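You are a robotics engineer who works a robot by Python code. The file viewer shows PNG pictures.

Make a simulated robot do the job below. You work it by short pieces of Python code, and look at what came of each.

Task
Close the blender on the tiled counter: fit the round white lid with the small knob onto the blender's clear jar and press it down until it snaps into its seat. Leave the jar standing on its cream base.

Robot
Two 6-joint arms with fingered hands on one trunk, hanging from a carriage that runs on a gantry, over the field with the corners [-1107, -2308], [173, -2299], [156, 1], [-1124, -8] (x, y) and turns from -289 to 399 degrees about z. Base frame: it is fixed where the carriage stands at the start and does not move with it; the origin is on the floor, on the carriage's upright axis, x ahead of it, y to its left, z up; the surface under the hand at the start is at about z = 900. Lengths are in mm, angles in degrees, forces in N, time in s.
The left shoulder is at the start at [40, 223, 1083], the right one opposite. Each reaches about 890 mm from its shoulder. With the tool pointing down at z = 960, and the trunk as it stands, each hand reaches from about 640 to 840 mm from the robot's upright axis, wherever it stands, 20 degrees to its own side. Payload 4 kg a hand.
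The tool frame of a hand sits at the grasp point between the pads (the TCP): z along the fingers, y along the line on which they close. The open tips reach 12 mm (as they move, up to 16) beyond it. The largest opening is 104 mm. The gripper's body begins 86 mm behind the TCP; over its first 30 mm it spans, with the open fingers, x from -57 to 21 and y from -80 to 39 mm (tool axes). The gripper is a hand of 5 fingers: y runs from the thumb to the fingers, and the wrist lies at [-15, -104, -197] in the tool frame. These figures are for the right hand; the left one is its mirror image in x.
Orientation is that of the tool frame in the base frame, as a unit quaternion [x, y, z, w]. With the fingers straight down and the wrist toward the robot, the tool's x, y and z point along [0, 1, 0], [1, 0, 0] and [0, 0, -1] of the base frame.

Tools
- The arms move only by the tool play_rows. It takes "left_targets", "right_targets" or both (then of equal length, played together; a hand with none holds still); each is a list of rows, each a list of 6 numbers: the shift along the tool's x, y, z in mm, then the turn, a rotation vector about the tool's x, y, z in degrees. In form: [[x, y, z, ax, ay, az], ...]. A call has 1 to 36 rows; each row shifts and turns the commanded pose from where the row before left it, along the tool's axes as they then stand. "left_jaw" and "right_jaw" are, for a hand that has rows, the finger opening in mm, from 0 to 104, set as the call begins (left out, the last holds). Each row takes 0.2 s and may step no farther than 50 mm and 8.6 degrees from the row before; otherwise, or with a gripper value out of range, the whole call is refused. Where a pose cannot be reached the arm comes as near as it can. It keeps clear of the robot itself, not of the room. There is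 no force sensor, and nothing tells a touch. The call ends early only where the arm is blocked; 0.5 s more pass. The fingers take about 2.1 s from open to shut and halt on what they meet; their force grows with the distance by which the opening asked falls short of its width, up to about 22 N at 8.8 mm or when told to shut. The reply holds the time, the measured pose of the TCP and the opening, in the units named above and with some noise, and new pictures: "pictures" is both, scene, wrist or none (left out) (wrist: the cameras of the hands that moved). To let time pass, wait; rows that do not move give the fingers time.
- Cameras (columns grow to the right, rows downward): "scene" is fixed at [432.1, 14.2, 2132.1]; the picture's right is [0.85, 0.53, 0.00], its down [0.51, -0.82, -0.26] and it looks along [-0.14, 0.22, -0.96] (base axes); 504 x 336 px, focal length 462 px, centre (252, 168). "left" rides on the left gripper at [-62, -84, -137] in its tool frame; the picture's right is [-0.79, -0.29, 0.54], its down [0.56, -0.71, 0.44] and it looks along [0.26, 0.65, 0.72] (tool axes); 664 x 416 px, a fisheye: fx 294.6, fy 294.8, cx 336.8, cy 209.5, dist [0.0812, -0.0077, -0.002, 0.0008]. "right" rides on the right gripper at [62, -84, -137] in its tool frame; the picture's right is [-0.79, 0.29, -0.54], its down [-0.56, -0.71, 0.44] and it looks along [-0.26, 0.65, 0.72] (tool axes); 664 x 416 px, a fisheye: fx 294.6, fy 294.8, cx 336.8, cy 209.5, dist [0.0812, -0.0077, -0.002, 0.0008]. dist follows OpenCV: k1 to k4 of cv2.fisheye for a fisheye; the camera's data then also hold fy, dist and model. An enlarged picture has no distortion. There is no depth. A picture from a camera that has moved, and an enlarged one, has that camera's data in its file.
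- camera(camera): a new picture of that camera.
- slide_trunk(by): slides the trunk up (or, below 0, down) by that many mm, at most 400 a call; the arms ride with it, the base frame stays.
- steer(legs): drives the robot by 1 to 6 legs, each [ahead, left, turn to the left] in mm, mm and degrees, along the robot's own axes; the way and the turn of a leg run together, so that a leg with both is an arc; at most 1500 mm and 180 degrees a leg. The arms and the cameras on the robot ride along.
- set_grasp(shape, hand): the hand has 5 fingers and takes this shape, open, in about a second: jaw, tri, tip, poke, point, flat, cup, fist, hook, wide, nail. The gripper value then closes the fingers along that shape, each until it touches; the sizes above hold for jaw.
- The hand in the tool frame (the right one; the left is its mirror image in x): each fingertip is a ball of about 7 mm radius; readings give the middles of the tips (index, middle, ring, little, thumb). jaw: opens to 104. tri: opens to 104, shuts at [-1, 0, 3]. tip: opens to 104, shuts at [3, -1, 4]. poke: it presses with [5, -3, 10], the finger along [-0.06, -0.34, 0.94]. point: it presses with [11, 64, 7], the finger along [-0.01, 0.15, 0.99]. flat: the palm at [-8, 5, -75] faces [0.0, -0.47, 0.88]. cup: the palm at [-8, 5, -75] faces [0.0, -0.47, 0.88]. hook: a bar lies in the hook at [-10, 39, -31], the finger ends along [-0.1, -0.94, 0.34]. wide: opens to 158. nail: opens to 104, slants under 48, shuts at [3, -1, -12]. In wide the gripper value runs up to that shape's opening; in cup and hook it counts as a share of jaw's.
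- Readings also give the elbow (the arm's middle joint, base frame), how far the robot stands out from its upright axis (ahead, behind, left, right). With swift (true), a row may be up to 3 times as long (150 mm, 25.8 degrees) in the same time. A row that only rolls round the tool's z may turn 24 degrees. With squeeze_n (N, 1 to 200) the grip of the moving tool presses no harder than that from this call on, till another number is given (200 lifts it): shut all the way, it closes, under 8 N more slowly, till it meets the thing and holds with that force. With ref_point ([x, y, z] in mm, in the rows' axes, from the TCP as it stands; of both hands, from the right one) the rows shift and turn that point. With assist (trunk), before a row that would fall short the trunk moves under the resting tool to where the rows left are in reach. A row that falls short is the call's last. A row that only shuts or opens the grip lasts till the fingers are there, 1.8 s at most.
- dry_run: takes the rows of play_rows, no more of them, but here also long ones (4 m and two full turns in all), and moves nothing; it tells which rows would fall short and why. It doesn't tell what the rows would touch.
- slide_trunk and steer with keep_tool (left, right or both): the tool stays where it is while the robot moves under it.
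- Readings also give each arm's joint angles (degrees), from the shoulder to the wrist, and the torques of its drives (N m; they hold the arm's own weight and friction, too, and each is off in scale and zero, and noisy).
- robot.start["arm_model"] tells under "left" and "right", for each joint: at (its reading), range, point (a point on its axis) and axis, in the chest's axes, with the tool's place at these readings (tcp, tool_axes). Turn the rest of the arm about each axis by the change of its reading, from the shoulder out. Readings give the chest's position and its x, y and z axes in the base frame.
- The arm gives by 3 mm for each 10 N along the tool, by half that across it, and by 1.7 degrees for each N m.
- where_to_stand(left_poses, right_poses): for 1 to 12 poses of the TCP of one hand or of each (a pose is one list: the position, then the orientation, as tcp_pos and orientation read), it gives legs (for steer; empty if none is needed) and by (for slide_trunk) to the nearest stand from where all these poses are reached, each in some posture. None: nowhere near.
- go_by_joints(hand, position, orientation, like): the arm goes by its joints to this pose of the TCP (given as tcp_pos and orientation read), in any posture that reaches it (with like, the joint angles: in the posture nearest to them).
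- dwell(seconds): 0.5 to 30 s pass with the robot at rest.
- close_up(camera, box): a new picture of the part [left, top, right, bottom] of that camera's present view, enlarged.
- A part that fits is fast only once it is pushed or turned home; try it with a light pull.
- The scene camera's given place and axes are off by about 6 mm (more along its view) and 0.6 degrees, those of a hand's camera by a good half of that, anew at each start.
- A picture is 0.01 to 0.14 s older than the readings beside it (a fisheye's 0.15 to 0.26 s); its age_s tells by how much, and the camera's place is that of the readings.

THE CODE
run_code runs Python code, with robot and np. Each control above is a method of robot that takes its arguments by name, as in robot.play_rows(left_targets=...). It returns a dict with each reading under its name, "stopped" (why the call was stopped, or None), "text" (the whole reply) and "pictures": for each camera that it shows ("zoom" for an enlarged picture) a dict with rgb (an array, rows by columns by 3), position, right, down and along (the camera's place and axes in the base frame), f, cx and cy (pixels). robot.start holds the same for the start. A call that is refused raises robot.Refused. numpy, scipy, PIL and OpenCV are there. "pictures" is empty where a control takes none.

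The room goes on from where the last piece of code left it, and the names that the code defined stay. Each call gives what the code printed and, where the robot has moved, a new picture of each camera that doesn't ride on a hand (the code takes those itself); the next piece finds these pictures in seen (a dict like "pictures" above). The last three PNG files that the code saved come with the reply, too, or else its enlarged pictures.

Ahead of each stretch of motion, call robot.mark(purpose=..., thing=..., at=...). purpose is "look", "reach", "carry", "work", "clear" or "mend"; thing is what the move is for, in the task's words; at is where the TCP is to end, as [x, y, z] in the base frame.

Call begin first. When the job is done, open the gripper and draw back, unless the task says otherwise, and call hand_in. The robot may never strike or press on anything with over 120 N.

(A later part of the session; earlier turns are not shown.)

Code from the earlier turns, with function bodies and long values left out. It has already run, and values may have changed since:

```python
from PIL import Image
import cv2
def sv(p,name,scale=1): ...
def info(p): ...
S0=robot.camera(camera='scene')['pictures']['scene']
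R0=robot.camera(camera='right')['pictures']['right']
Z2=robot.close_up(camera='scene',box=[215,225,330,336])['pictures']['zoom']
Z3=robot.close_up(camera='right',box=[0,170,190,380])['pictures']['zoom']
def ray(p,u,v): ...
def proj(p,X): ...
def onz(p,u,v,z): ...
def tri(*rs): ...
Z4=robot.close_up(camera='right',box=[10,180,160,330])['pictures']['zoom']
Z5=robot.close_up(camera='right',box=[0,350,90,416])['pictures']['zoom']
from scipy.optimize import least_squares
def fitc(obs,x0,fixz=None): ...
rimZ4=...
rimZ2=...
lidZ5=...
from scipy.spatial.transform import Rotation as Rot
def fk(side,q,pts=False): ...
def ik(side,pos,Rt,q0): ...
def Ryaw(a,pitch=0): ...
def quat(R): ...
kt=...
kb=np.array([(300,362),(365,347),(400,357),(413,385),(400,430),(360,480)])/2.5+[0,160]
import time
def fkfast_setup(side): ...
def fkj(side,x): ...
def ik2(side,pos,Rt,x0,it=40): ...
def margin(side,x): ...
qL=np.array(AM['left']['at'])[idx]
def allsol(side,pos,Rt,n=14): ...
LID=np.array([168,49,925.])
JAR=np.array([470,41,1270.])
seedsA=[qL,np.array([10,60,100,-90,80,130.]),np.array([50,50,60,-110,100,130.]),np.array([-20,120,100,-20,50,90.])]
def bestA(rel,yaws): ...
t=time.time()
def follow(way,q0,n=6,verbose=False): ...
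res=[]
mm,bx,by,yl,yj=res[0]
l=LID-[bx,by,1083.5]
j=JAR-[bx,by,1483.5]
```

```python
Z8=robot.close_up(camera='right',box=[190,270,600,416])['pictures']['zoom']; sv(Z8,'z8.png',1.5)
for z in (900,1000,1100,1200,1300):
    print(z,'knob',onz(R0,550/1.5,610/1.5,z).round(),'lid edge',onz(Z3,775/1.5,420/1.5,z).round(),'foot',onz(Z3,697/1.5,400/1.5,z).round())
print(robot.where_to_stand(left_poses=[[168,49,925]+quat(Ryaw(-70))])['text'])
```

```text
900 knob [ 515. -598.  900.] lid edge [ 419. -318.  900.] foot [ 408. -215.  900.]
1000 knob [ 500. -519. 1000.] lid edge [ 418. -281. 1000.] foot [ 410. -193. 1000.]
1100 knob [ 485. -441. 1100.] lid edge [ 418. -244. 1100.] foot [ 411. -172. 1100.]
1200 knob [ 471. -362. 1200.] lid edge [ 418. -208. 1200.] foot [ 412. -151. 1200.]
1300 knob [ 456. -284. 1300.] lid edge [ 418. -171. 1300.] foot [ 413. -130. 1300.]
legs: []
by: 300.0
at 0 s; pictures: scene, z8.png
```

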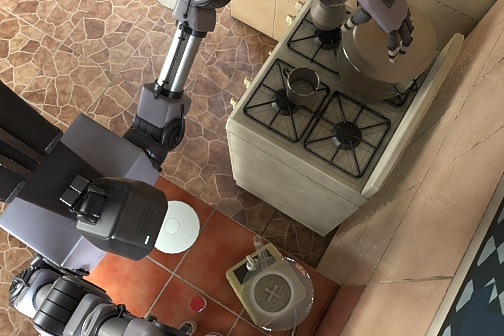

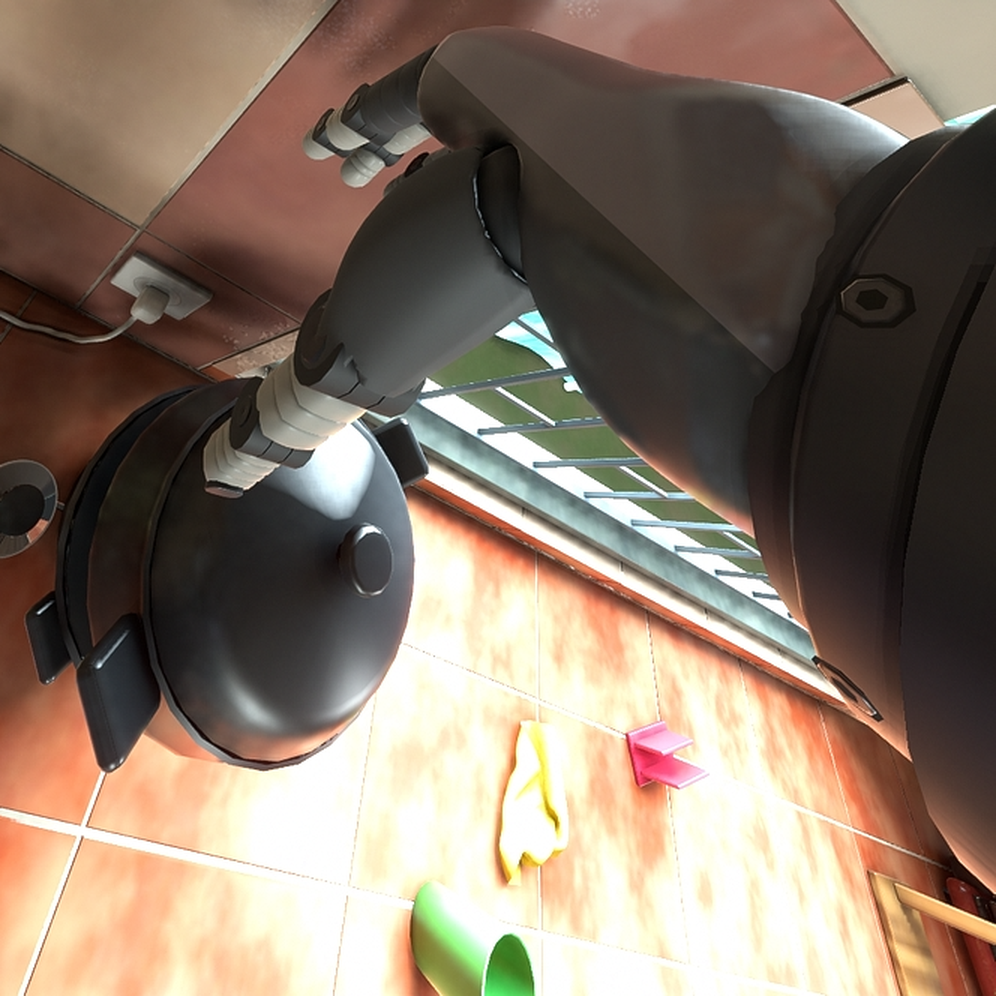

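```python
print('green cup',onz(Z8,440/1.5,910/1.5,900).round())
robot.mark(purpose='reach',thing='round white lid',at=[142,164,1281])
r=robot.steer(legs=[[-230,-400,0]])
print(r['text'])
S1=r['pictures']['scene']
L1=robot.camera(camera='left')['pictures']['left']; info(L1); sv(L1,'l.png',1.5)
print(proj(L1,[[168,49,930],[470,41,1253]]))
```

```text
green cup [ 242. -783.  900.]
clock: 2.9
left_tcp_pos: [133.8, 163.6, 1280.8]
left_orientation: [0.704, 0.71, -0.001, 0.0]
left_finger_gap: 103.6
left_shape: jaw
left_fingertips: [[-10.5, 58.1, 2.8], [10.2, 59.7, 4.2], [31.2, 59.0, -0.4], [55.8, 55.1, -17.3], [-0.3, -58.7, 2.1]]
left_joint angles: [11.8, 128.5, 0.0, 59.2, -45.3, 85.6, 156.3]
left_joint torques: [4.78, 16.36, 0.48, -3.61, 1.23, -1.06, -0.13]
left_elbow: [-210.0, 88.6, 1299.4]
right_tcp_pos: [272.1, -532.8, 1433.8]
right_orientation: [0.704, 0.71, 0.0, 0.0]
right_finger_gap: 103.8
right_shape: jaw
right_fingertips: [[10.8, 57.8, 3.3], [-9.7, 58.7, 3.2], [-31.6, 60.0, 0.2], [-55.0, 55.3, -18.5], [-0.4, -59.0, 1.8]]
right_joint angles: [144.2, -11.9, 0.0, 6.6, 3.8, -113.4, 13.0]
right_joint torques: [11.85, 0.8, 0.78, 4.74, -0.32, 0.31, -0.22]
right_elbow: [-18.4, -551.4, 1373.9]
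trunk travel left (down, up): [-256.0, 544.0]
robot x, y, heading: [-237.5, -407.0, 0.7]
stands out: [577.0, 94.0, 682.0, 288.0]
chest position: [-229.4, -403.4, 1083.4]
chest axes: [[1.0, 0.0095, 0.0], [-0.0095, 1.0, 0.0005], [0.0, -0.0005, 1.0]]
{'position': array([  51.4,  101.1, 1418.2]), 'right': array([-0.2816, -0.7912, -0.5429]), 'down': array([-0.7108,  0.5521, -0.4358]), 'along': array([ 0.6446,  0.2631, -0.7179]), 'f': 294.6, 'cx': 336.8, 'cy': 209.5, 'fy': 294.8, 'dist': array([ 0.0812, -0.0077, -0.002 ,  0.0008]), 'model': 'fisheye', 'age_s': 0.187}
[[512.01263355 274.33709512]
 [350.55748691  25.52367665]]
at 3 s; pictures: scene, l.png
```

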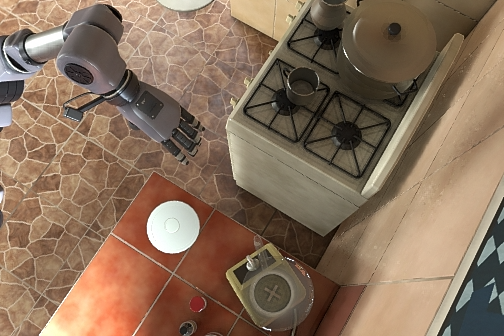

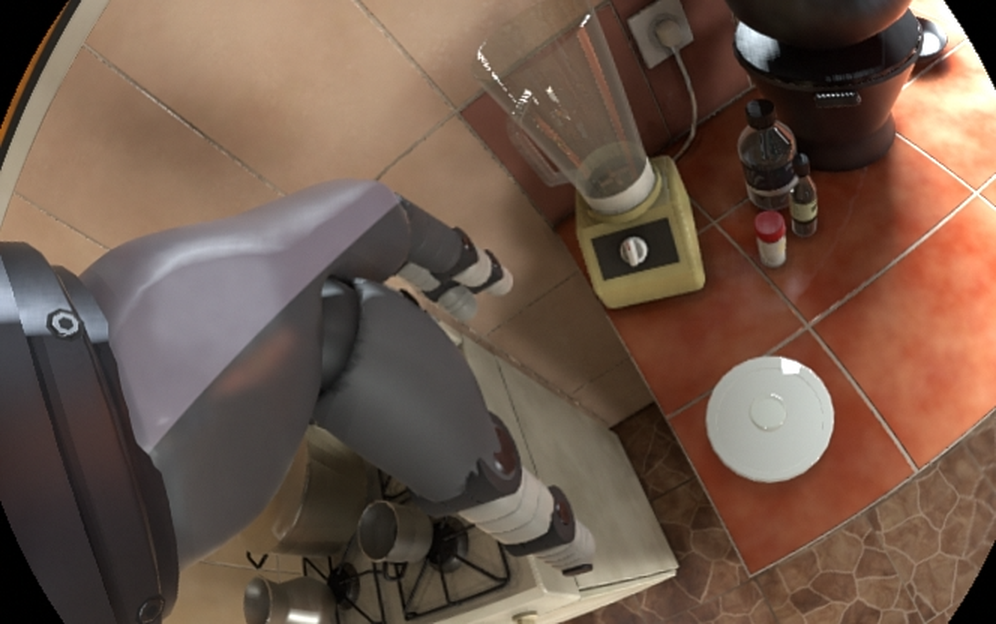

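```python
A1=robot.close_up(camera='left',box=[460,225,570,335])['pictures']['zoom']; info(A1)
A2=robot.close_up(camera='left',box=[305,0,445,140])['pictures']['zoom']; info(A2)
A3=robot.close_up(camera='scene',box=[135,197,213,259])['pictures']['zoom']; info(A3)
sv(A1,'z1.png',1.5);sv(A2,'z2.png',1.5);sv(A3,'z3.png',2)
```

```text
{'position': array([  51.4,  101.1, 1418.2]), 'right': array([-0.2816, -0.7912, -0.5429]), 'down': array([-0.7108,  0.5521, -0.4358]), 'along': array([ 0.6446,  0.2631, -0.7179]), 'f': 1165.7, 'cx': -510.5, 'cy': -16.1, 'age_s': 0.187}
{'position': array([  51.4,  101.1, 1418.2]), 'right': array([-0.2816, -0.7912, -0.5429]), 'down': array([-0.7108,  0.5521, -0.4358]), 'along': array([ 0.6446,  0.2631, -0.7179]), 'f': 1080.9, 'cx': 160.7, 'cy': 923.2, 'age_s': 0.187}
{'position': array([ 432.1,   14.2, 2132.1]), 'right': array([0.8477, 0.5305, 0.    ]), 'down': array([ 0.5119, -0.8181, -0.2621]), 'along': array([-0.139 ,  0.2222, -0.965 ]), 'f': 2501.4, 'cx': 674.7, 'cy': -157.2, 'age_s': 0.046}
at 3 s; pictures: z1.png, z2.png, z3.png
```

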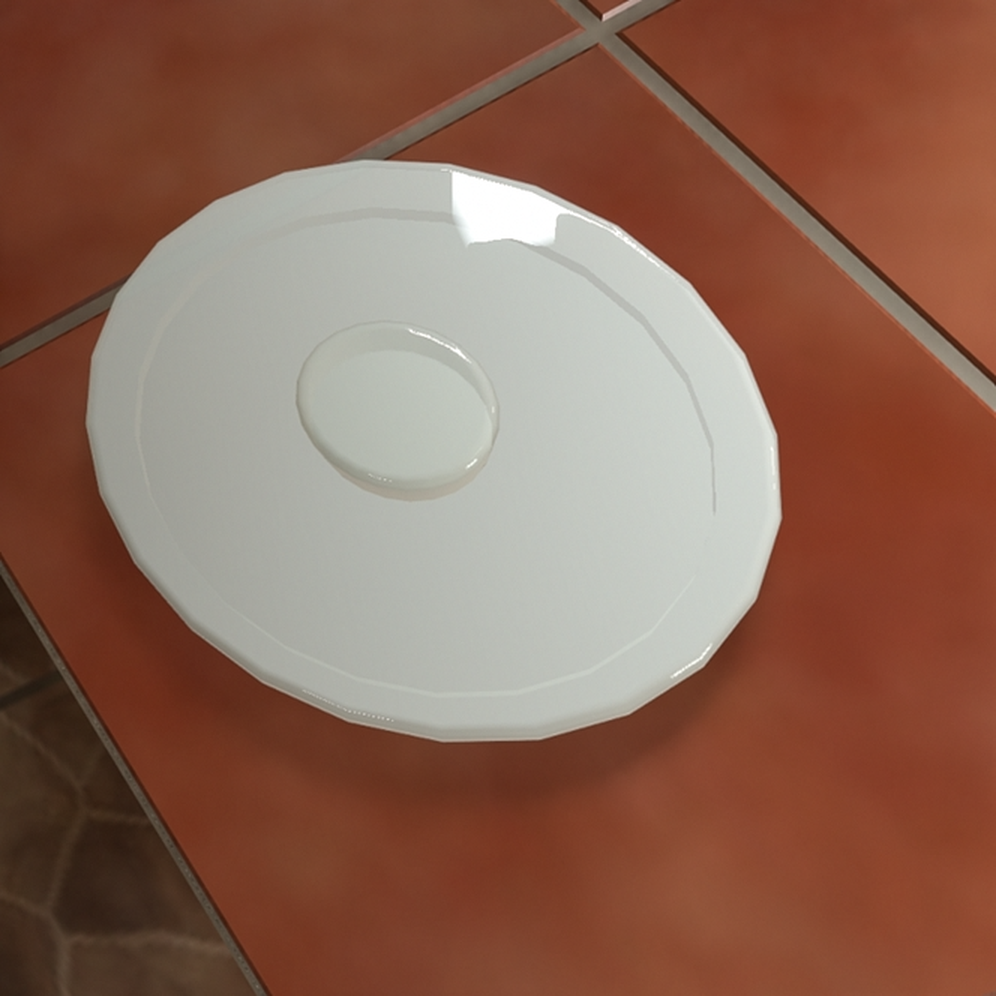

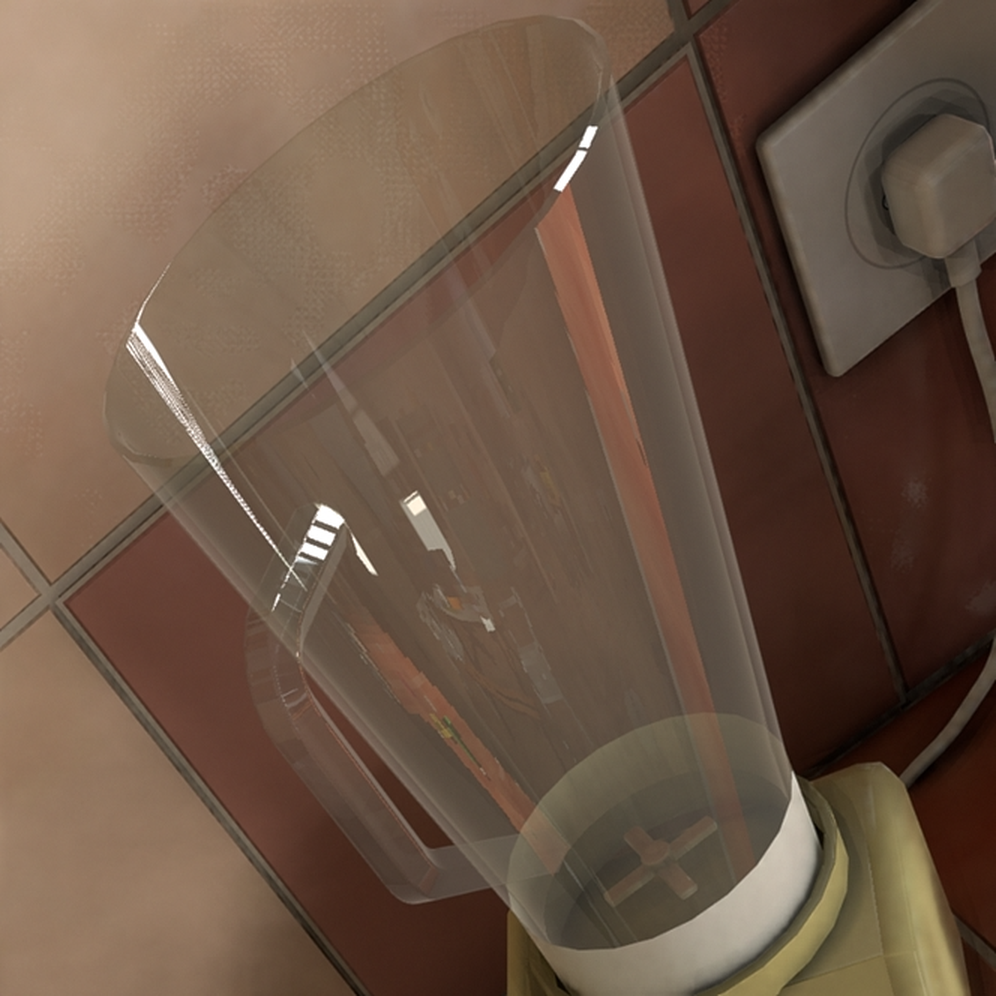

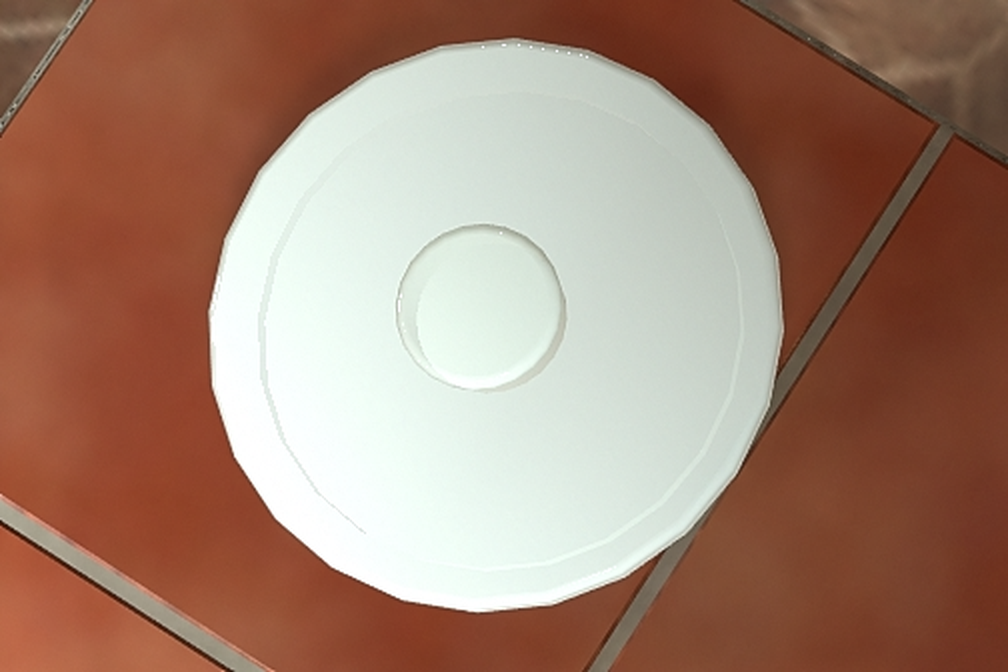

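```python
def fitc2(obs,x0,fix={}):
    th=np.linspace(0,2*np.pi,720,endpoint=False)
    free=[i for i in range(4) if i not in fix]
    def full(v):
        q=np.array(x0,float);q[free]=v
        for k,val in fix.items(): q[k]=val
        return q
    def res(v):
        q=full(v);C=np.c_[q[0]+q[3]*np.cos(th),q[1]+q[3]*np.sin(th),np.full(len(th),q[2])];out=[]
        for p,pts in obs:
            U=proj(p,C);T=np.roll(U,-1,0)-np.roll(U,1,0);T/=np.linalg.norm(T,axis=1)[:,None]
            sc=((q[:3]-p['position'])@p['along'])/p['f']
            for pt in pts:
                i=np.argmin(((U-pt)**2).sum(1));d=pt-U[i]
                out.append((T[i,0]*d[1]-T[i,1]*d[0])*sc)
        return np.array(out)
    r=least_squares(res,np.array(x0,float)[free],diff_step=1e-4)
    return full(r.x).round(1),round(float(np.sqrt(np.mean(r.fun**2))),2)
eA1=np.array([(86,425),(92,357),(116,295),(160,240),(217,199),(285,172),(364,160),(450,164),(537,186),(618,225),(690,283),(745,355),(776,433),(782,517),(757,598),(706,667),(632,714),(541,740),(444,741),(349,721),(264,682),(192,629),(136,566),(100,497)])/1.5
eA3=np.array([(209,320),(224,245),(259,175),(308,116),(370,72),(442,45),(516,38),(588,49),(655,78),(710,124),(751,183),(777,253),(784,328),(773,403),(740,474),(690,533),(626,577),(553,604),(478,612),(404,600),(335,568),(277,519),(235,457),(212,387)])/2
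ktA1=np.array([(296,395),(305,362),(335,333),(385,321),(440,335),(480,370),(498,420),(485,460),(450,482),(400,486),(350,468),(312,435)])/1.5
kbA1=np.array([(335,368),(385,350),(430,356),(470,382),(470,480),(440,496),(405,501),(370,492)])/1.5
ktA3=np.array([(396,308),(420,250),(484,224),(540,248),(563,305),(540,362),(478,389),(420,366)])/2
kbA3=np.array([(417,315),(428,275),(430,365),(500,391),(540,374),(566,320)])/2
print('edge L+S',fitc2([(A1,eA1),(A3,eA3)],[168,49,915,69]))
print('edge L+R',fitc2([(A1,eA1),(Z5,lidZ5)],[168,49,915,69]))
print('ktop L+S',fitc2([(A1,ktA1),(A3,ktA3)],[168,49,935,20]))
print('ktop L+R',fitc2([(A1,ktA1),(Z5,kt)],[168,49,935,20]))
print('kbot L+S',fitc2([(A1,kbA1),(A3,kbA3)],[168,49,915,18]))
print('kbot L+R',fitc2([(A1,kbA1),(Z5,kb)],[168,49,915,18]))
print('cross L+S',tri(ray(A1,597/1.5,33/1.5),ray(S0,347/2,546/2)),'L+R',tri(ray(A1,597/1.5,33/1.5),ray(Z5,613/1.5,333/1.5)))
rimA2=np.array([(105,410),(115,365),(135,322),(165,268),(215,208),(280,152),(350,103),(420,60),(490,27),(545,16),(585,23),(607,50),(608,85),(595,130),(560,188),(130,457),(160,460)])/1.5
print('rim L+S',fitc2([(A2,rimA2),(Z2,rimZ2)],[470,41,1253,66]))
print('rim L+R',fitc2([(A2,rimA2),(Z4,rimZ4)],[470,41,1253,66]))
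print('blade L+S',tri(ray(A2,655/1.5,853/1.5),ray(Z2,506/2,412/2)),'L+R',tri(ray(A2,655/1.5,853/1.5),ray(Z4,752/1.5,565/1.5)))
```

```text
edge L+S (array([166.1,  49.2, 914.4,  69.8]), 0.82)
edge L+R (array([167.5,  50. , 909.4,  69.9]), 1.18)
ktop L+S (array([166. ,  49.1, 939.9,  19.5]), 0.71)
ktop L+R (array([167.4,  49.8, 935.1,  19.6]), 0.73)
kbot L+S (array([165.6,  49.1, 921.9,  18.2]), 0.68)
kbot L+R (array([167.3,  49.8, 916.8,  18.2]), 0.31)
cross L+S (array([231.8, -50.3, 899. ]), [0.7, 0.7]) L+R (array([233.3, -50.1, 895.9]), [0.5, 0.5])
rim L+S (array([ 471.3,   38.5, 1253.9,   66.3]), 1.08)
rim L+R (array([ 468.1,   39.5, 1255.7,   64.6]), 1.45)
blade L+S (array([ 471.8,   39.2, 1046.1]), [0.7, 0.7]) L+R (array([ 469. ,   39.9, 1049. ]), [1.0, 1.0])
at 3 s; pictures: none, as the robot has not moved
```

```python
from scipy.spatial.transform import Slerp
last=r
def pose(rd=None):
    rd=rd or last
    return np.array(rd['left_tcp_pos'],float),Rot.from_quat(rd['left_orientation']).as_matrix()
def rows_from(p0,R0,poses):
    rows=[];p,R=p0,R0
    for p1,R1 in poses:
        rows.append([float(x) for x in np.r_[R.T@(p1-p),Rot.from_matrix(R.T@R1).as_rotvec(degrees=True)]]);p,R=np.array(p1),R1
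    return rows
def ease(n,k=0.7):
    s=np.linspace(0,1,n+1)[1:];return (1-k)*s+k*(3*s**2-2*s**3)
def line(p0,R0,p1,R1,n,k=0.7):
    sl=Slerp([0,1],Rot.from_matrix([R0,R1]));p1=np.array(p1,float)
    return [(p0+(p1-p0)*s,sl(min(s,1)).as_matrix()) for s in ease(n,k)]
def brief(rd):
    for k in ('stopped','clock','left_tcp_pos','left_orientation','left_finger_gap','left_fingertips','left_joint angles','left_joint torques','chest position'): print(k,rd.get(k))
    R=pose(rd)[1];print('tool z',R[:,2].round(4),'yaw',np.degrees(np.arctan2(R[1,1],R[0,1])).round(1))
p0,R0_=pose()
rows=rows_from(p0,R0_,line(p0,R0_,[166.5,49.3,985],Ryaw(-70),13))
print(np.abs(rows).max(0))
print(robot.dry_run(left_targets=rows+[[0,0,52,0,0,0]])['text'])
```

```text
[9.52693995e+00 1.00467721e+01 3.06738659e+01 2.19962417e-03
 1.24746886e-02 7.30849346e+00]
every row is in reach
left fingertips at the last pose, as now bent (base frame): [[178.0, -8.0, 929.0], [198.0, -2.0, 929.0], [218.0, 5.0, 933.0], [239.0, 17.0, 951.0], [148.0, 106.0, 931.0]]
at 3 s; pictures: scene
```

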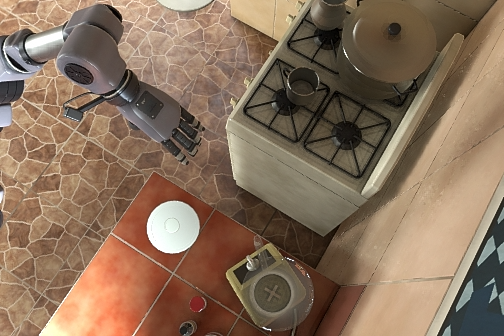

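```python
robot.mark(purpose='reach',thing='round white lid (its knob)',at=[166.5,49.3,975])
last=robot.set_grasp(shape='tri',hand='left'); brief(last)
p0,R0_=pose()
rows=rows_from(p0,R0_,line(p0,R0_,[166.5,49.3,975],Ryaw(-70),13))
last=robot.play_rows(left_targets=rows,left_jaw=62,pictures='wrist'); brief(last)
L2=robot.camera(camera='left')['pictures']['left']; sv(L2,'l.png',1.5)
print(proj(L2,[[166.5,49.3,939],[166.5,49.3,921]]))
```

```text
stopped None
clock 3.8
left_tcp_pos [135.6, 162.7, 1279.4]
left_orientation [0.704, 0.71, -0.001, 0.0]
left_finger_gap 103.8
left_fingertips [[-10.5, 58.1, 2.8], [10.2, 59.7, 4.2], [25.6, -8.4, -51.2], [43.3, -10.2, -56.3], [-0.3, -58.7, 2.1]]
left_joint angles [11.8, 128.5, 0.0, 59.2, -45.3, 85.6, 156.3]
left_joint torques [5.33, 16.25, 0.62, -3.54, 1.15, -1.19, -0.14]
chest position [-231.2, -404.1, 1082.6]
tool z [-0.0014 -0.0014 -1.    ] yaw 0.5
stopped None
clock 6.9
left_tcp_pos [166.1, 49.5, 975.1]
left_orientation [0.985, 0.172, 0.001, -0.002]
left_finger_gap 61.9
left_fingertips [[-8.4, 38.2, 4.1], [9.8, 38.3, 4.4], [25.3, -6.5, -54.6], [42.3, -9.8, -62.1], [0.8, -39.0, 2.4]]
left_joint angles [-1.2, 99.1, 0.0, 88.0, -45.3, 78.9, 103.4]
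left_joint torques [8.52, 17.22, 0.54, -0.82, 1.53, -0.6, -0.13]
chest position [-231.3, -404.1, 1082.6]
tool z [ 0.0013  0.0043 -1.    ] yaw -70.2
[[370.68344683 285.34669815]
 [381.92664821 291.01242296]]
at 7 s; pictures: scene, l.png
```

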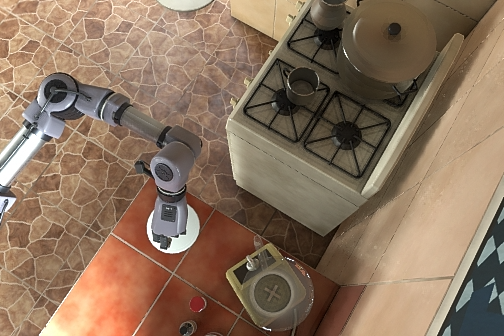

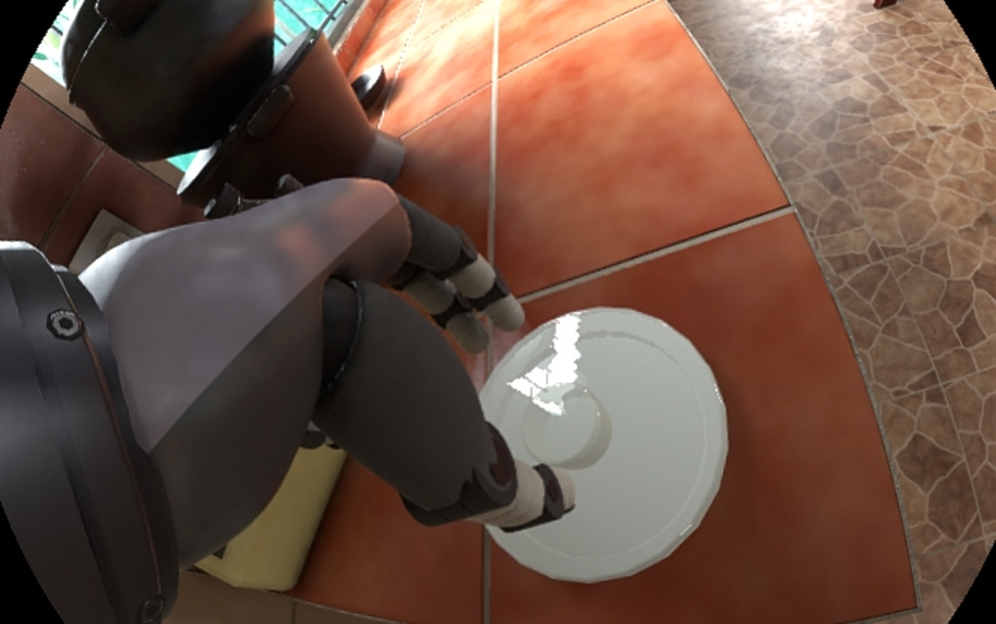

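```python
B1=robot.close_up(camera='left',box=[305,195,500,395])['pictures']['zoom']; info(B1)
def circ(c,r,n=180):
    th=np.linspace(0,2*np.pi,n,endpoint=False);return np.c_[c[0]+r*np.cos(th),c[1]+r*np.sin(th),np.full(n,c[2])]
def overlay(p,cs,name,scale=1.5,gain=None):
    im=p['rgb']
    if gain: im=np.clip((im.astype(float)-gain[0])*gain[1],0,255).astype(np.uint8)
    im=np.array(Image.fromarray(im).resize((int(im.shape[1]*scale),int(im.shape[0]*scale)),Image.LANCZOS))
    for C,col in cs:
        for u,v in proj(p,C)*scale:
            if abs(u)<5000 and abs(v)<5000: cv2.circle(im,(int(round(u)),int(round(v))),1,col,-1)
    Image.fromarray(im).save(name)
overlay(B1,[(circ([166.5,49.3,939],19.5,40),(255,0,0)),(circ([166.5,49.3,921],18.2,40),(0,0,255)),(circ([166.5,49.3,915],70,90),(0,160,0))],'z1.png')
```

```text
{'position': array([  81.2,  106.3, 1113.5]), 'right': array([-0.8396,  0.0056, -0.5431]), 'down': array([ 0.2855,  0.8552, -0.4325]), 'along': array([ 0.462 , -0.5182, -0.7197]), 'f': 804.2, 'cx': 106.9, 'cy': 42.9, 'age_s': 0.172}
at 7 s; pictures: z1.png
```

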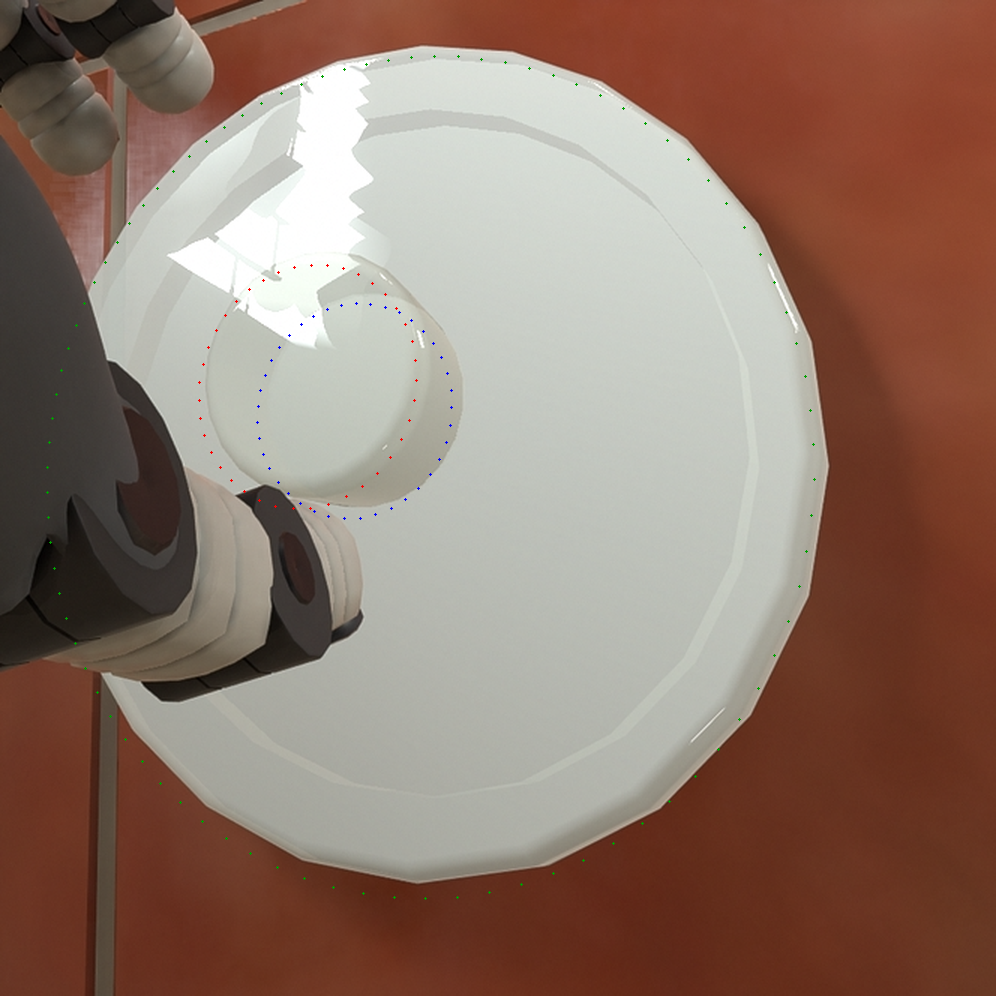

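```python
eB1=np.array([(420,46),(513,52),(603,82),(689,139),(760,225),(809,337),(829,466),(809,596),(751,716),(661,808),(546,866),(419,883),(302,859),(207,804),(134,728),(133,211),(190,143),(258,95),(336,61)])/1.5
ktB1=np.array([(207,385),(213,345),(230,313),(335,253),(375,263),(410,298),(431,360),(422,415),(390,465),(340,495),(245,475),(218,435)])/1.5
kbB1=np.array([(330,298),(370,293),(410,305),(450,345),(463,395),(452,445),(420,485),(370,506)])/1.5
for nm,a,b,c,x0 in (('edge',eB1,eA1,eA3,[166,49,915,70]),('ktop',ktB1,ktA1,ktA3,[166,49,939,19.5]),('kbot',kbB1,kbA1,kbA3,[166,49,921,18.2])):
    print(nm,'B',fitc2([(B1,a)],x0,{3:x0[3]}),'B+A1',fitc2([(B1,a),(A1,b)],x0),'B+S',fitc2([(B1,a),(A3,c)],x0))
p0,R0_=pose()
tips=np.array(last['left_fingertips'])@R0_.T+p0
print(proj(B1,tips)*1.5)
def sph(c,r,p):
    d=c-p['position'];d/=np.linalg.norm(d);a=np.cross(d,[0,0,1]);a/=np.linalg.norm(a);b=np.cross(d,a)
    th=np.linspace(0,2*np.pi,40);return c+r*(np.outer(np.cos(th),a)+np.outer(np.sin(th),b))
overlay(B1,[(sph(tips[i],7,B1),(255,0,0)) for i in (0,1,4)],'z1.png')
```

```text
edge B (array([164.2,  47.7, 915.8,  70. ]), 0.47) B+A1 (array([163.9,  49.9, 920.6,  68.6]), 1.18) B+S (array([165.2,  47.8, 914.1,  70.4]), 0.64)
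ktop B (array([162.9,  48.9, 941.9,  19.5]), 0.12) B+A1 (array([165.8,  48.8, 937.9,  19.6]), 1.04) B+S (array([165. ,  47.9, 937.8,  19.9]), 0.3)
kbot B (array([164. ,  48.3, 922.6,  18.2]), 0.26) B+A1 (array([164.8,  48.9, 923.1,  18.2]), 0.86) B+S (array([165.1,  47.8, 920.5,  18.4]), 0.34)
[[ 169.20602279   99.53119356]
 [  82.57417411  160.59044543]
 [-244.92960979  343.3098466 ]
 [-410.46550897  430.42113077]
 [ 288.99842724  601.5447794 ]]
at 7 s; pictures: z1.png
```

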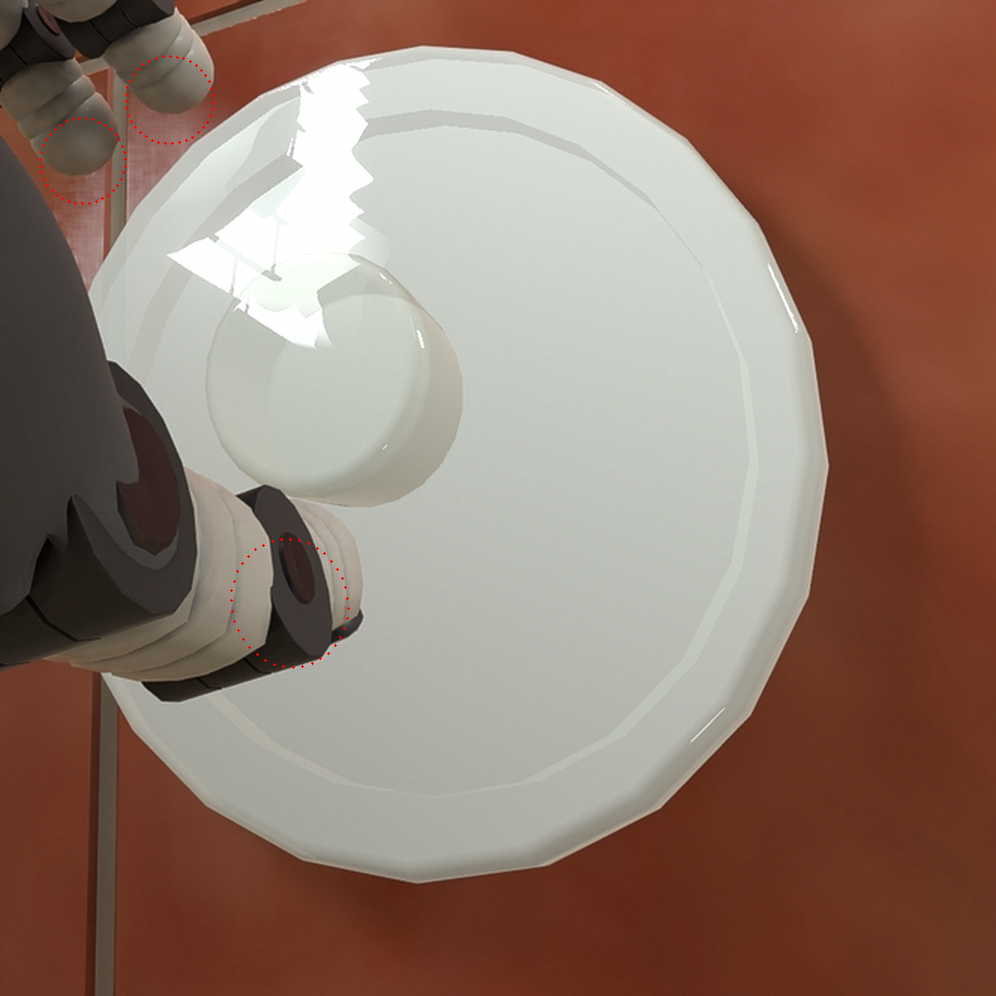

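```python
def corr(p,e,e2=None):
    Rc=np.c_[p['right'],p['down'],p['along']]
    U,_,Vt=np.linalg.svd(Rc);Rc=U@Vt
    e=np.array(e,float)
    if e2 is not None: e=e+e2
    Rn=Rc@cv2.Rodrigues(np.radians(e[3:]))[0]
    q=dict(p);q['position']=p['position']+Rc@e[:3];q['right'],q['down'],q['along']=Rn.T
    return q
def cres(p,pts,c,r,nrm=None):
    # in-plane radial miss, scaled to about mm across the ray
    out=[]
    n=np.array([0,0,1.]) if nrm is None else nrm
    for u,v in pts:
        o,d=ray(p,u,v);P=o+d*((c-o)@n)/(d@n);w=P-c;rr=np.linalg.norm(w);w/=rr
        t=np.cross(n,w);m=np.cross(t,d);m/=np.linalg.norm(m)
        out.append((rr-r)*abs(m@w))
    return np.array(out)
def pres(p,uv,X):
    o,d=ray(p,*uv);return np.cross(X-o,d)
tipsB=tips.copy()
def bundle(usetips,extra=None,nx=0,x0x=[]):
    def f(x):
        eS,eL,eR=x[0:6],x[6:12],x[12:18];nA,nB=x[18:24],x[24:30]
        lx,ly,ze,re,zt,rt,zb,rb,jx,jy,jz,jr,bz=x[30:43];cr=x[43:46]
        s=lambda p:corr(p,eS);rr=lambda p:corr(p,eR);a=lambda p:corr(p,eL,nA);b=lambda p:corr(p,eL,nB)
        o=[eS[:3]/[3.5,3.5,6],eS[3:]/.4,eL[:3]/2.2,eL[3:]/.25,eR[:3]/2.2,eR[3:]/.25,nA[:3]/.8,nA[3:]/.12,nB[:3]/.6,nB[3:]/.12]
        for cam,pts in ((s(A3),eA3),(a(A1),eA1),(b(B1),eB1),(rr(Z5),lidZ5)): o.append(cres(cam,pts,np.array([lx,ly,ze]),re)/2)
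        for cam,pts in ((s(A3),ktA3),(a(A1),ktA1),(b(B1),ktB1),(rr(Z5),kt)): o.append(cres(cam,pts,np.array([lx,ly,zt]),rt)/.8)
        for cam,pts in ((s(A3),kbA3),(a(A1),kbA1),(b(B1),kbB1),(rr(Z5),kb)): o.append(cres(cam,pts,np.array([lx,ly,zb]),rb)/.6)
        for cam,pts in ((s(Z2),rimZ2),(a(A2),rimA2),(rr(Z4),rimZ4)): o.append(cres(cam,pts,np.array([jx,jy,jz]),jr)/1.5)
        for cam,uv in ((s(Z2),(253,206)),(a(A2),(655/1.5,853/1.5)),(rr(Z4),(752/1.5,565/1.5))): o.append(pres(cam,uv,np.array([jx,jy,bz]))/1)
        for cam,uv in ((s(S0),(347/2,546/2)),(a(A1),(597/1.5,33/1.5)),(rr(Z5),(613/1.5,333/1.5))): o.append(pres(cam,uv,cr)/1)
        if usetips:
            o.append(pres(b(B1),(172/1.5,72/1.5),tipsB[0])/usetips);o.append(pres(b(B1),(76/1.5,133/1.5),tipsB[1])/usetips)
        if extra: o+=extra(x)
        return np.concatenate(o)
    x0=np.r_[np.zeros(30),166,49,915,70,939,19.5,921,18.2,470,40,1254,66,1048,232,-50,898,x0x]
    r=least_squares(f,x0)
    sd=np.sqrt(np.diag(np.linalg.inv(r.jac.T@r.jac)))
    np.set_printoptions(suppress=True,linewidth=200)
    print('cost',round(r.cost,1),'\nS',r.x[:6].round(2),'\nL',r.x[6:12].round(2),'\nR',r.x[12:18].round(2),'\n',r.x[30:].round(1),'\nsd',sd[30:].round(1))
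    return r.x
xb=bundle(0);xt=bundle(1.5)
```

```text
cost 21.1 
S [-2.25 -0.56 11.85 -0.04  0.05  0.1 ] 
L [-1.21  1.62  0.79 -0.14  0.15 -0.29] 
R [ 2.36 -0.1  -1.07 -0.21 -0.19  0.01] 
 [ 165.1   49.8  915.    69.5  939.    19.6  921.2   18.1  467.8   40.9 1254.1   65.1 1047.8  230.7  -49.3  900.2] 
sd [1.2 1.2 2.9 0.4 2.7 0.2 2.8 0.2 1.6 1.4 2.2 0.4 3.  1.4 1.5 3.5]
cost 22.1 
S [-1.89 -0.78 11.51 -0.03  0.07  0.08] 
L [-0.57  2.86  1.48 -0.14  0.11 -0.31] 
R [ 2.   -0.24 -0.69 -0.18 -0.18  0.04] 
 [ 165.3   50.5  913.2   69.6  937.3   19.6  919.4   18.1  468.4   41.6 1252.9   65.2 1046.3  231.   -48.7  898.4] 
sd [1.  1.  2.2 0.4 2.  0.2 2.1 0.2 1.6 1.2 1.7 0.4 2.4 1.3 1.3 2.9]
at 7 s; pictures: none, as the robot has not moved
```

```python
robot.mark(purpose='reach',thing='round white lid (its knob)',at=[164.8,49.9,932])
p0,R0_=pose()
rows=rows_from(p0,R0_,line(p0,R0_,[164.8,49.9,932],Ryaw(-70),4))
last=robot.play_rows(left_targets=rows,left_jaw=54); brief(last)
last=robot.play_rows(left_targets=[[0]*6],left_jaw=0,pictures='wrist'); brief(last)
G0=last
C1=robot.close_up(camera='left',box=[260,150,500,400])['pictures']['zoom']; sv(C1,'z1.png',1.5)
```

```text
stopped None
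clock 8.2
left_tcp_pos [164.5, 50.8, 933.6]
left_orientation [0.984, 0.177, 0.0, -0.001]
left_finger_gap 54.1
left_fingertips [[-9.3, 34.4, 3.0], [10.4, 35.5, 4.1], [25.3, -6.5, -54.6], [42.3, -9.8, -62.1], [0.4, -34.4, 3.4]]
left_joint angles [0.9, 90.9, 0.0, 88.5, -53.8, 79.8, 105.4]
left_joint torques [8.55, 17.74, 0.45, 0.06, 1.57, -0.67, -0.13]
chest position [-231.2, -404.1, 1082.6]
tool z [-0.0004  0.002  -1.    ] yaw -69.6
stopped None
clock 9.9
left_tcp_pos [164.6, 50.8, 933.5]
left_orientation [0.984, 0.177, 0.0, -0.001]
left_finger_gap 30.5
left_fingertips [[-7.1, 22.2, 3.9], [9.6, 22.1, 2.2], [26.1, -6.4, -60.7], [41.9, -9.7, -66.6], [0.1, -22.4, 3.1]]
left_joint angles [0.8, 90.9, 0.0, 88.5, -53.7, 79.7, 105.4]
left_joint torques [8.59, 16.9, 0.51, 0.0, 1.57, -0.64, -0.08]
chest position [-231.2, -404.2, 1082.6]
tool z [-0.0004  0.002  -1.    ] yaw -69.6
at 10 s; pictures: scene, z1.png
```

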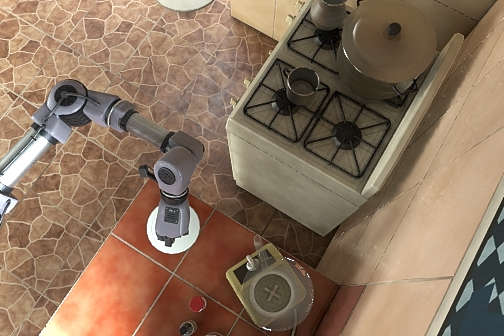

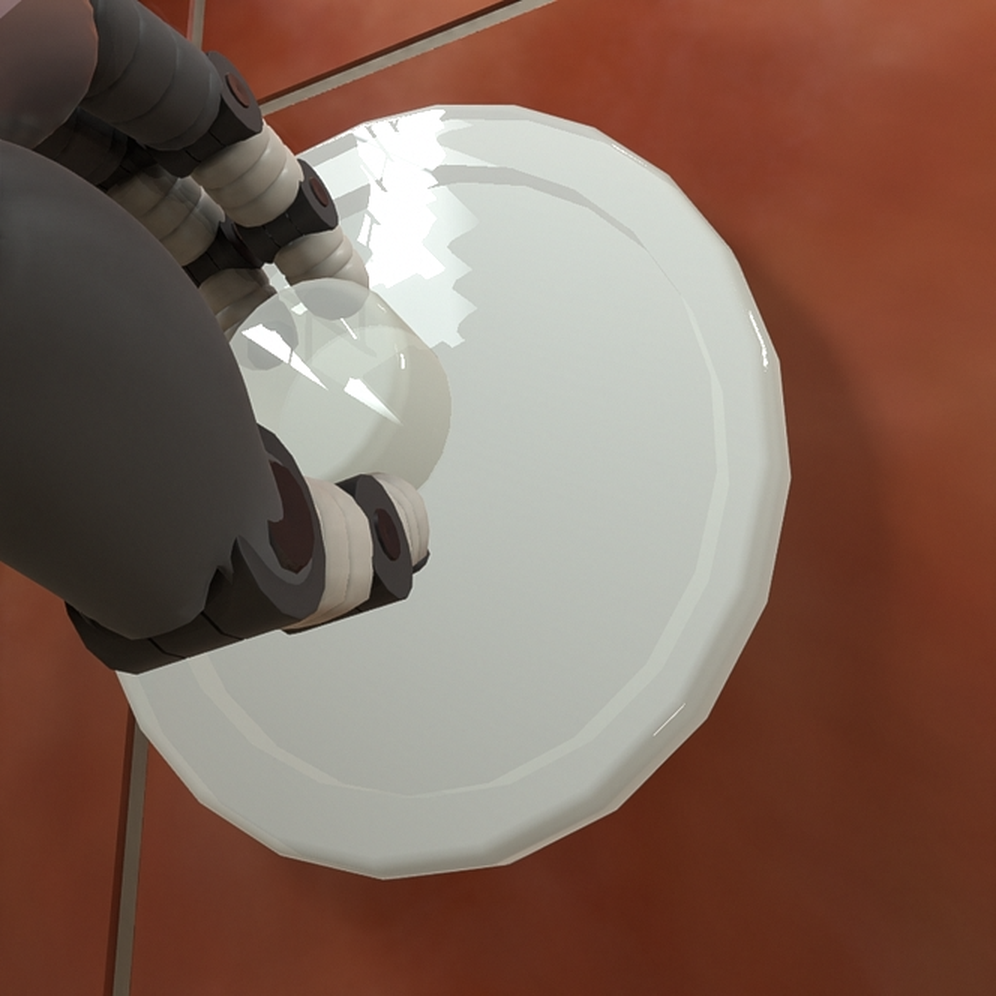

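```python
robot.mark(purpose='carry',thing='round white lid',at=[164.6,50.8,1333])
last=robot.slide_trunk(by=400); brief(last); print(last['right_tcp_pos'])
G1=last
C2=robot.close_up(camera='left',box=[260,150,500,400])['pictures']['zoom']; sv(C2,'z1.png',1.5)
L3=robot.camera(camera='left')['pictures']['left']; sv(L3,'l.png',1.5)
```

```text
stopped None
clock 14.8
left_tcp_pos [165.8, 50.8, 1332.0]
left_orientation [0.984, 0.177, 0.0, -0.001]
left_finger_gap 27.9
left_fingertips [[-7.1, 22.2, 3.9], [9.6, 22.5, 4.5], [26.1, -4.2, -65.8], [43.2, -6.9, -70.6], [0.1, -22.4, 3.1]]
left_joint angles [0.4, 91.2, 0.0, 88.6, -53.5, 79.3, 105.2]
left_joint torques [8.12, 16.71, 0.56, -0.28, 1.54, -0.68, -0.1]
chest position [-231.3, -403.4, 1483.5]
tool z [-0.0004  0.002  -1.    ] yaw -69.6
[271.7, -533.5, 1835.5]
at 15 s; pictures: scene, z1.png, l.png
```

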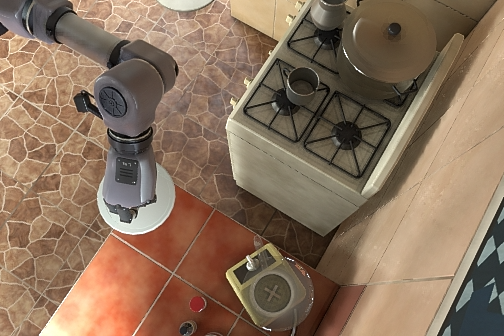

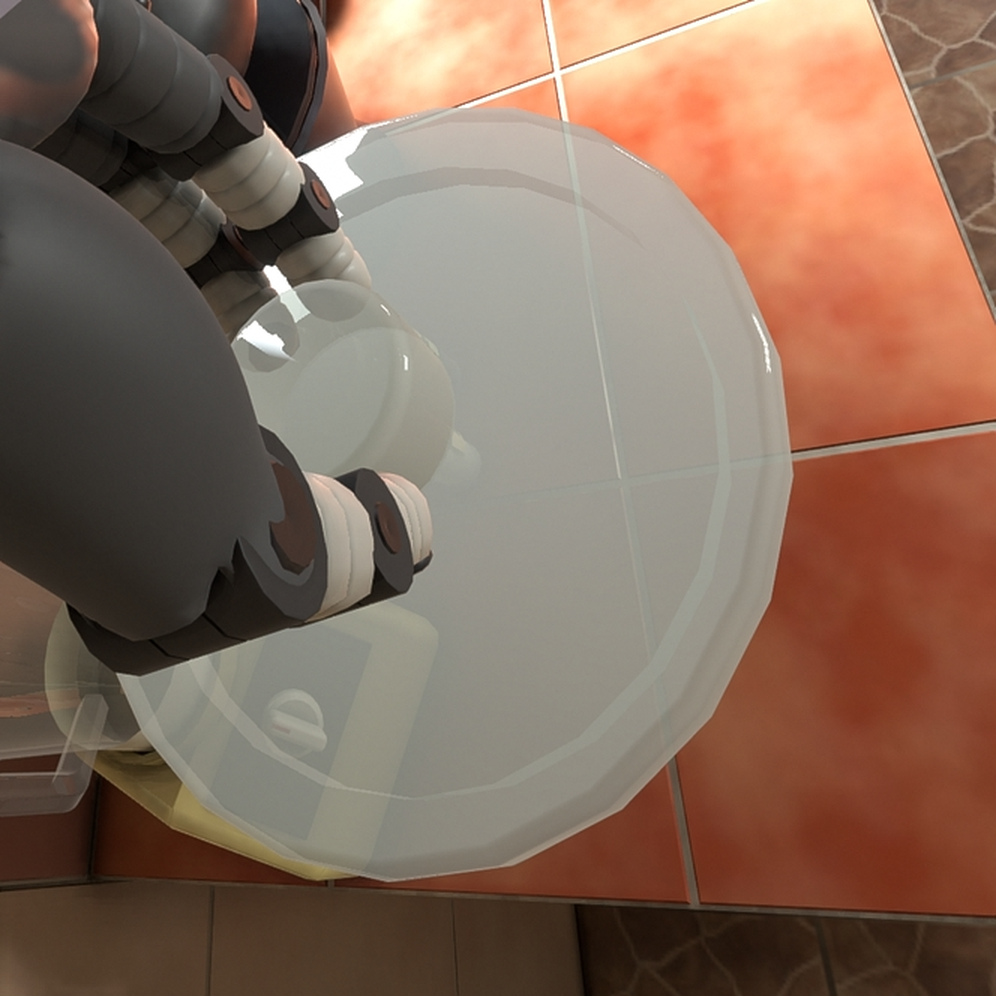

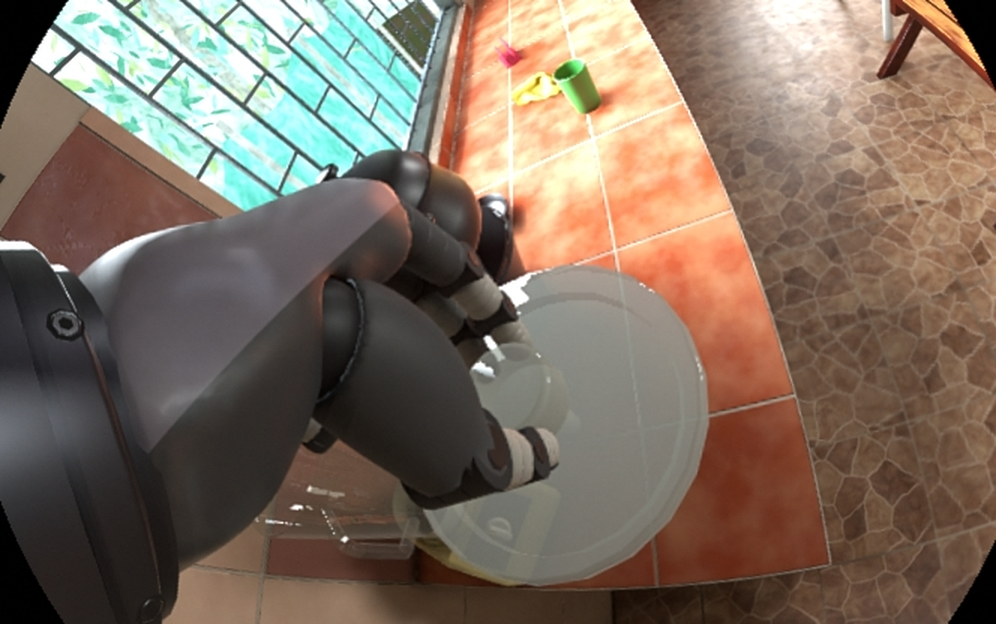

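```python
def avgzoom(cam,box,n=4):
    ps=[robot.close_up(camera=cam,box=box)['pictures']['zoom'] for _ in range(n)]
    p=dict(ps[0]);p['rgb']=np.mean([q['rgb'] for q in ps],0).astype(np.uint8)
    for k in ('position','right','down','along'): p[k]=np.mean([q[k] for q in ps],0)
    return p
JB=[222,250,336,336]
J1=avgzoom('scene',JB);info(J1)
D1=avgzoom('scene',[85,158,190,240]);info(D1)
R1=robot.camera(camera='right')['pictures']['right']
print(proj(R1,[[468,41,1254],[165,50,1320]]))
u,v=proj(R1,[[468,41,1260]])[0]
J2=avgzoom('right',[int(u-40),int(v-40),int(u+40),int(v+40)]);info(J2)
sv(J1,'z1.png',2);sv(D1,'z2.png',2);sv(J2,'z3.png',1.5)
```

```text
{'position': array([ 432.1,   14.2, 2132.1]), 'right': array([0.8477, 0.5305, 0.    ]), 'down': array([ 0.5119, -0.8181, -0.2621]), 'along': array([-0.139 ,  0.2222, -0.965 ]), 'f': 1803.4, 'cx': 146.5, 'cy': -320.4, 'age_s': 0.027}
{'position': array([ 432.1,   14.2, 2132.1]), 'right': array([0.8477, 0.5305, 0.    ]), 'down': array([ 0.5119, -0.8181, -0.2621]), 'along': array([-0.139 ,  0.2222, -0.965 ]), 'f': 1891.3, 'cx': 721.2, 'cy': 41.0, 'age_s': 0.027}
[[ 61.31321667 141.54509512]
 [-41.5033612  211.28846607]]
{'position': array([ 186.3, -471.4, 1971.9]), 'right': array([ 0.2972, -0.7853,  0.5431]), 'down': array([-0.7001, -0.566 , -0.4354]), 'along': array([ 0.6492, -0.2508, -0.7181]), 'f': 958.9, 'cx': 1595.2, 'cy': 665.4, 'age_s': 0.201}
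at 15 s; pictures: z1.png, z2.png, z3.png
```

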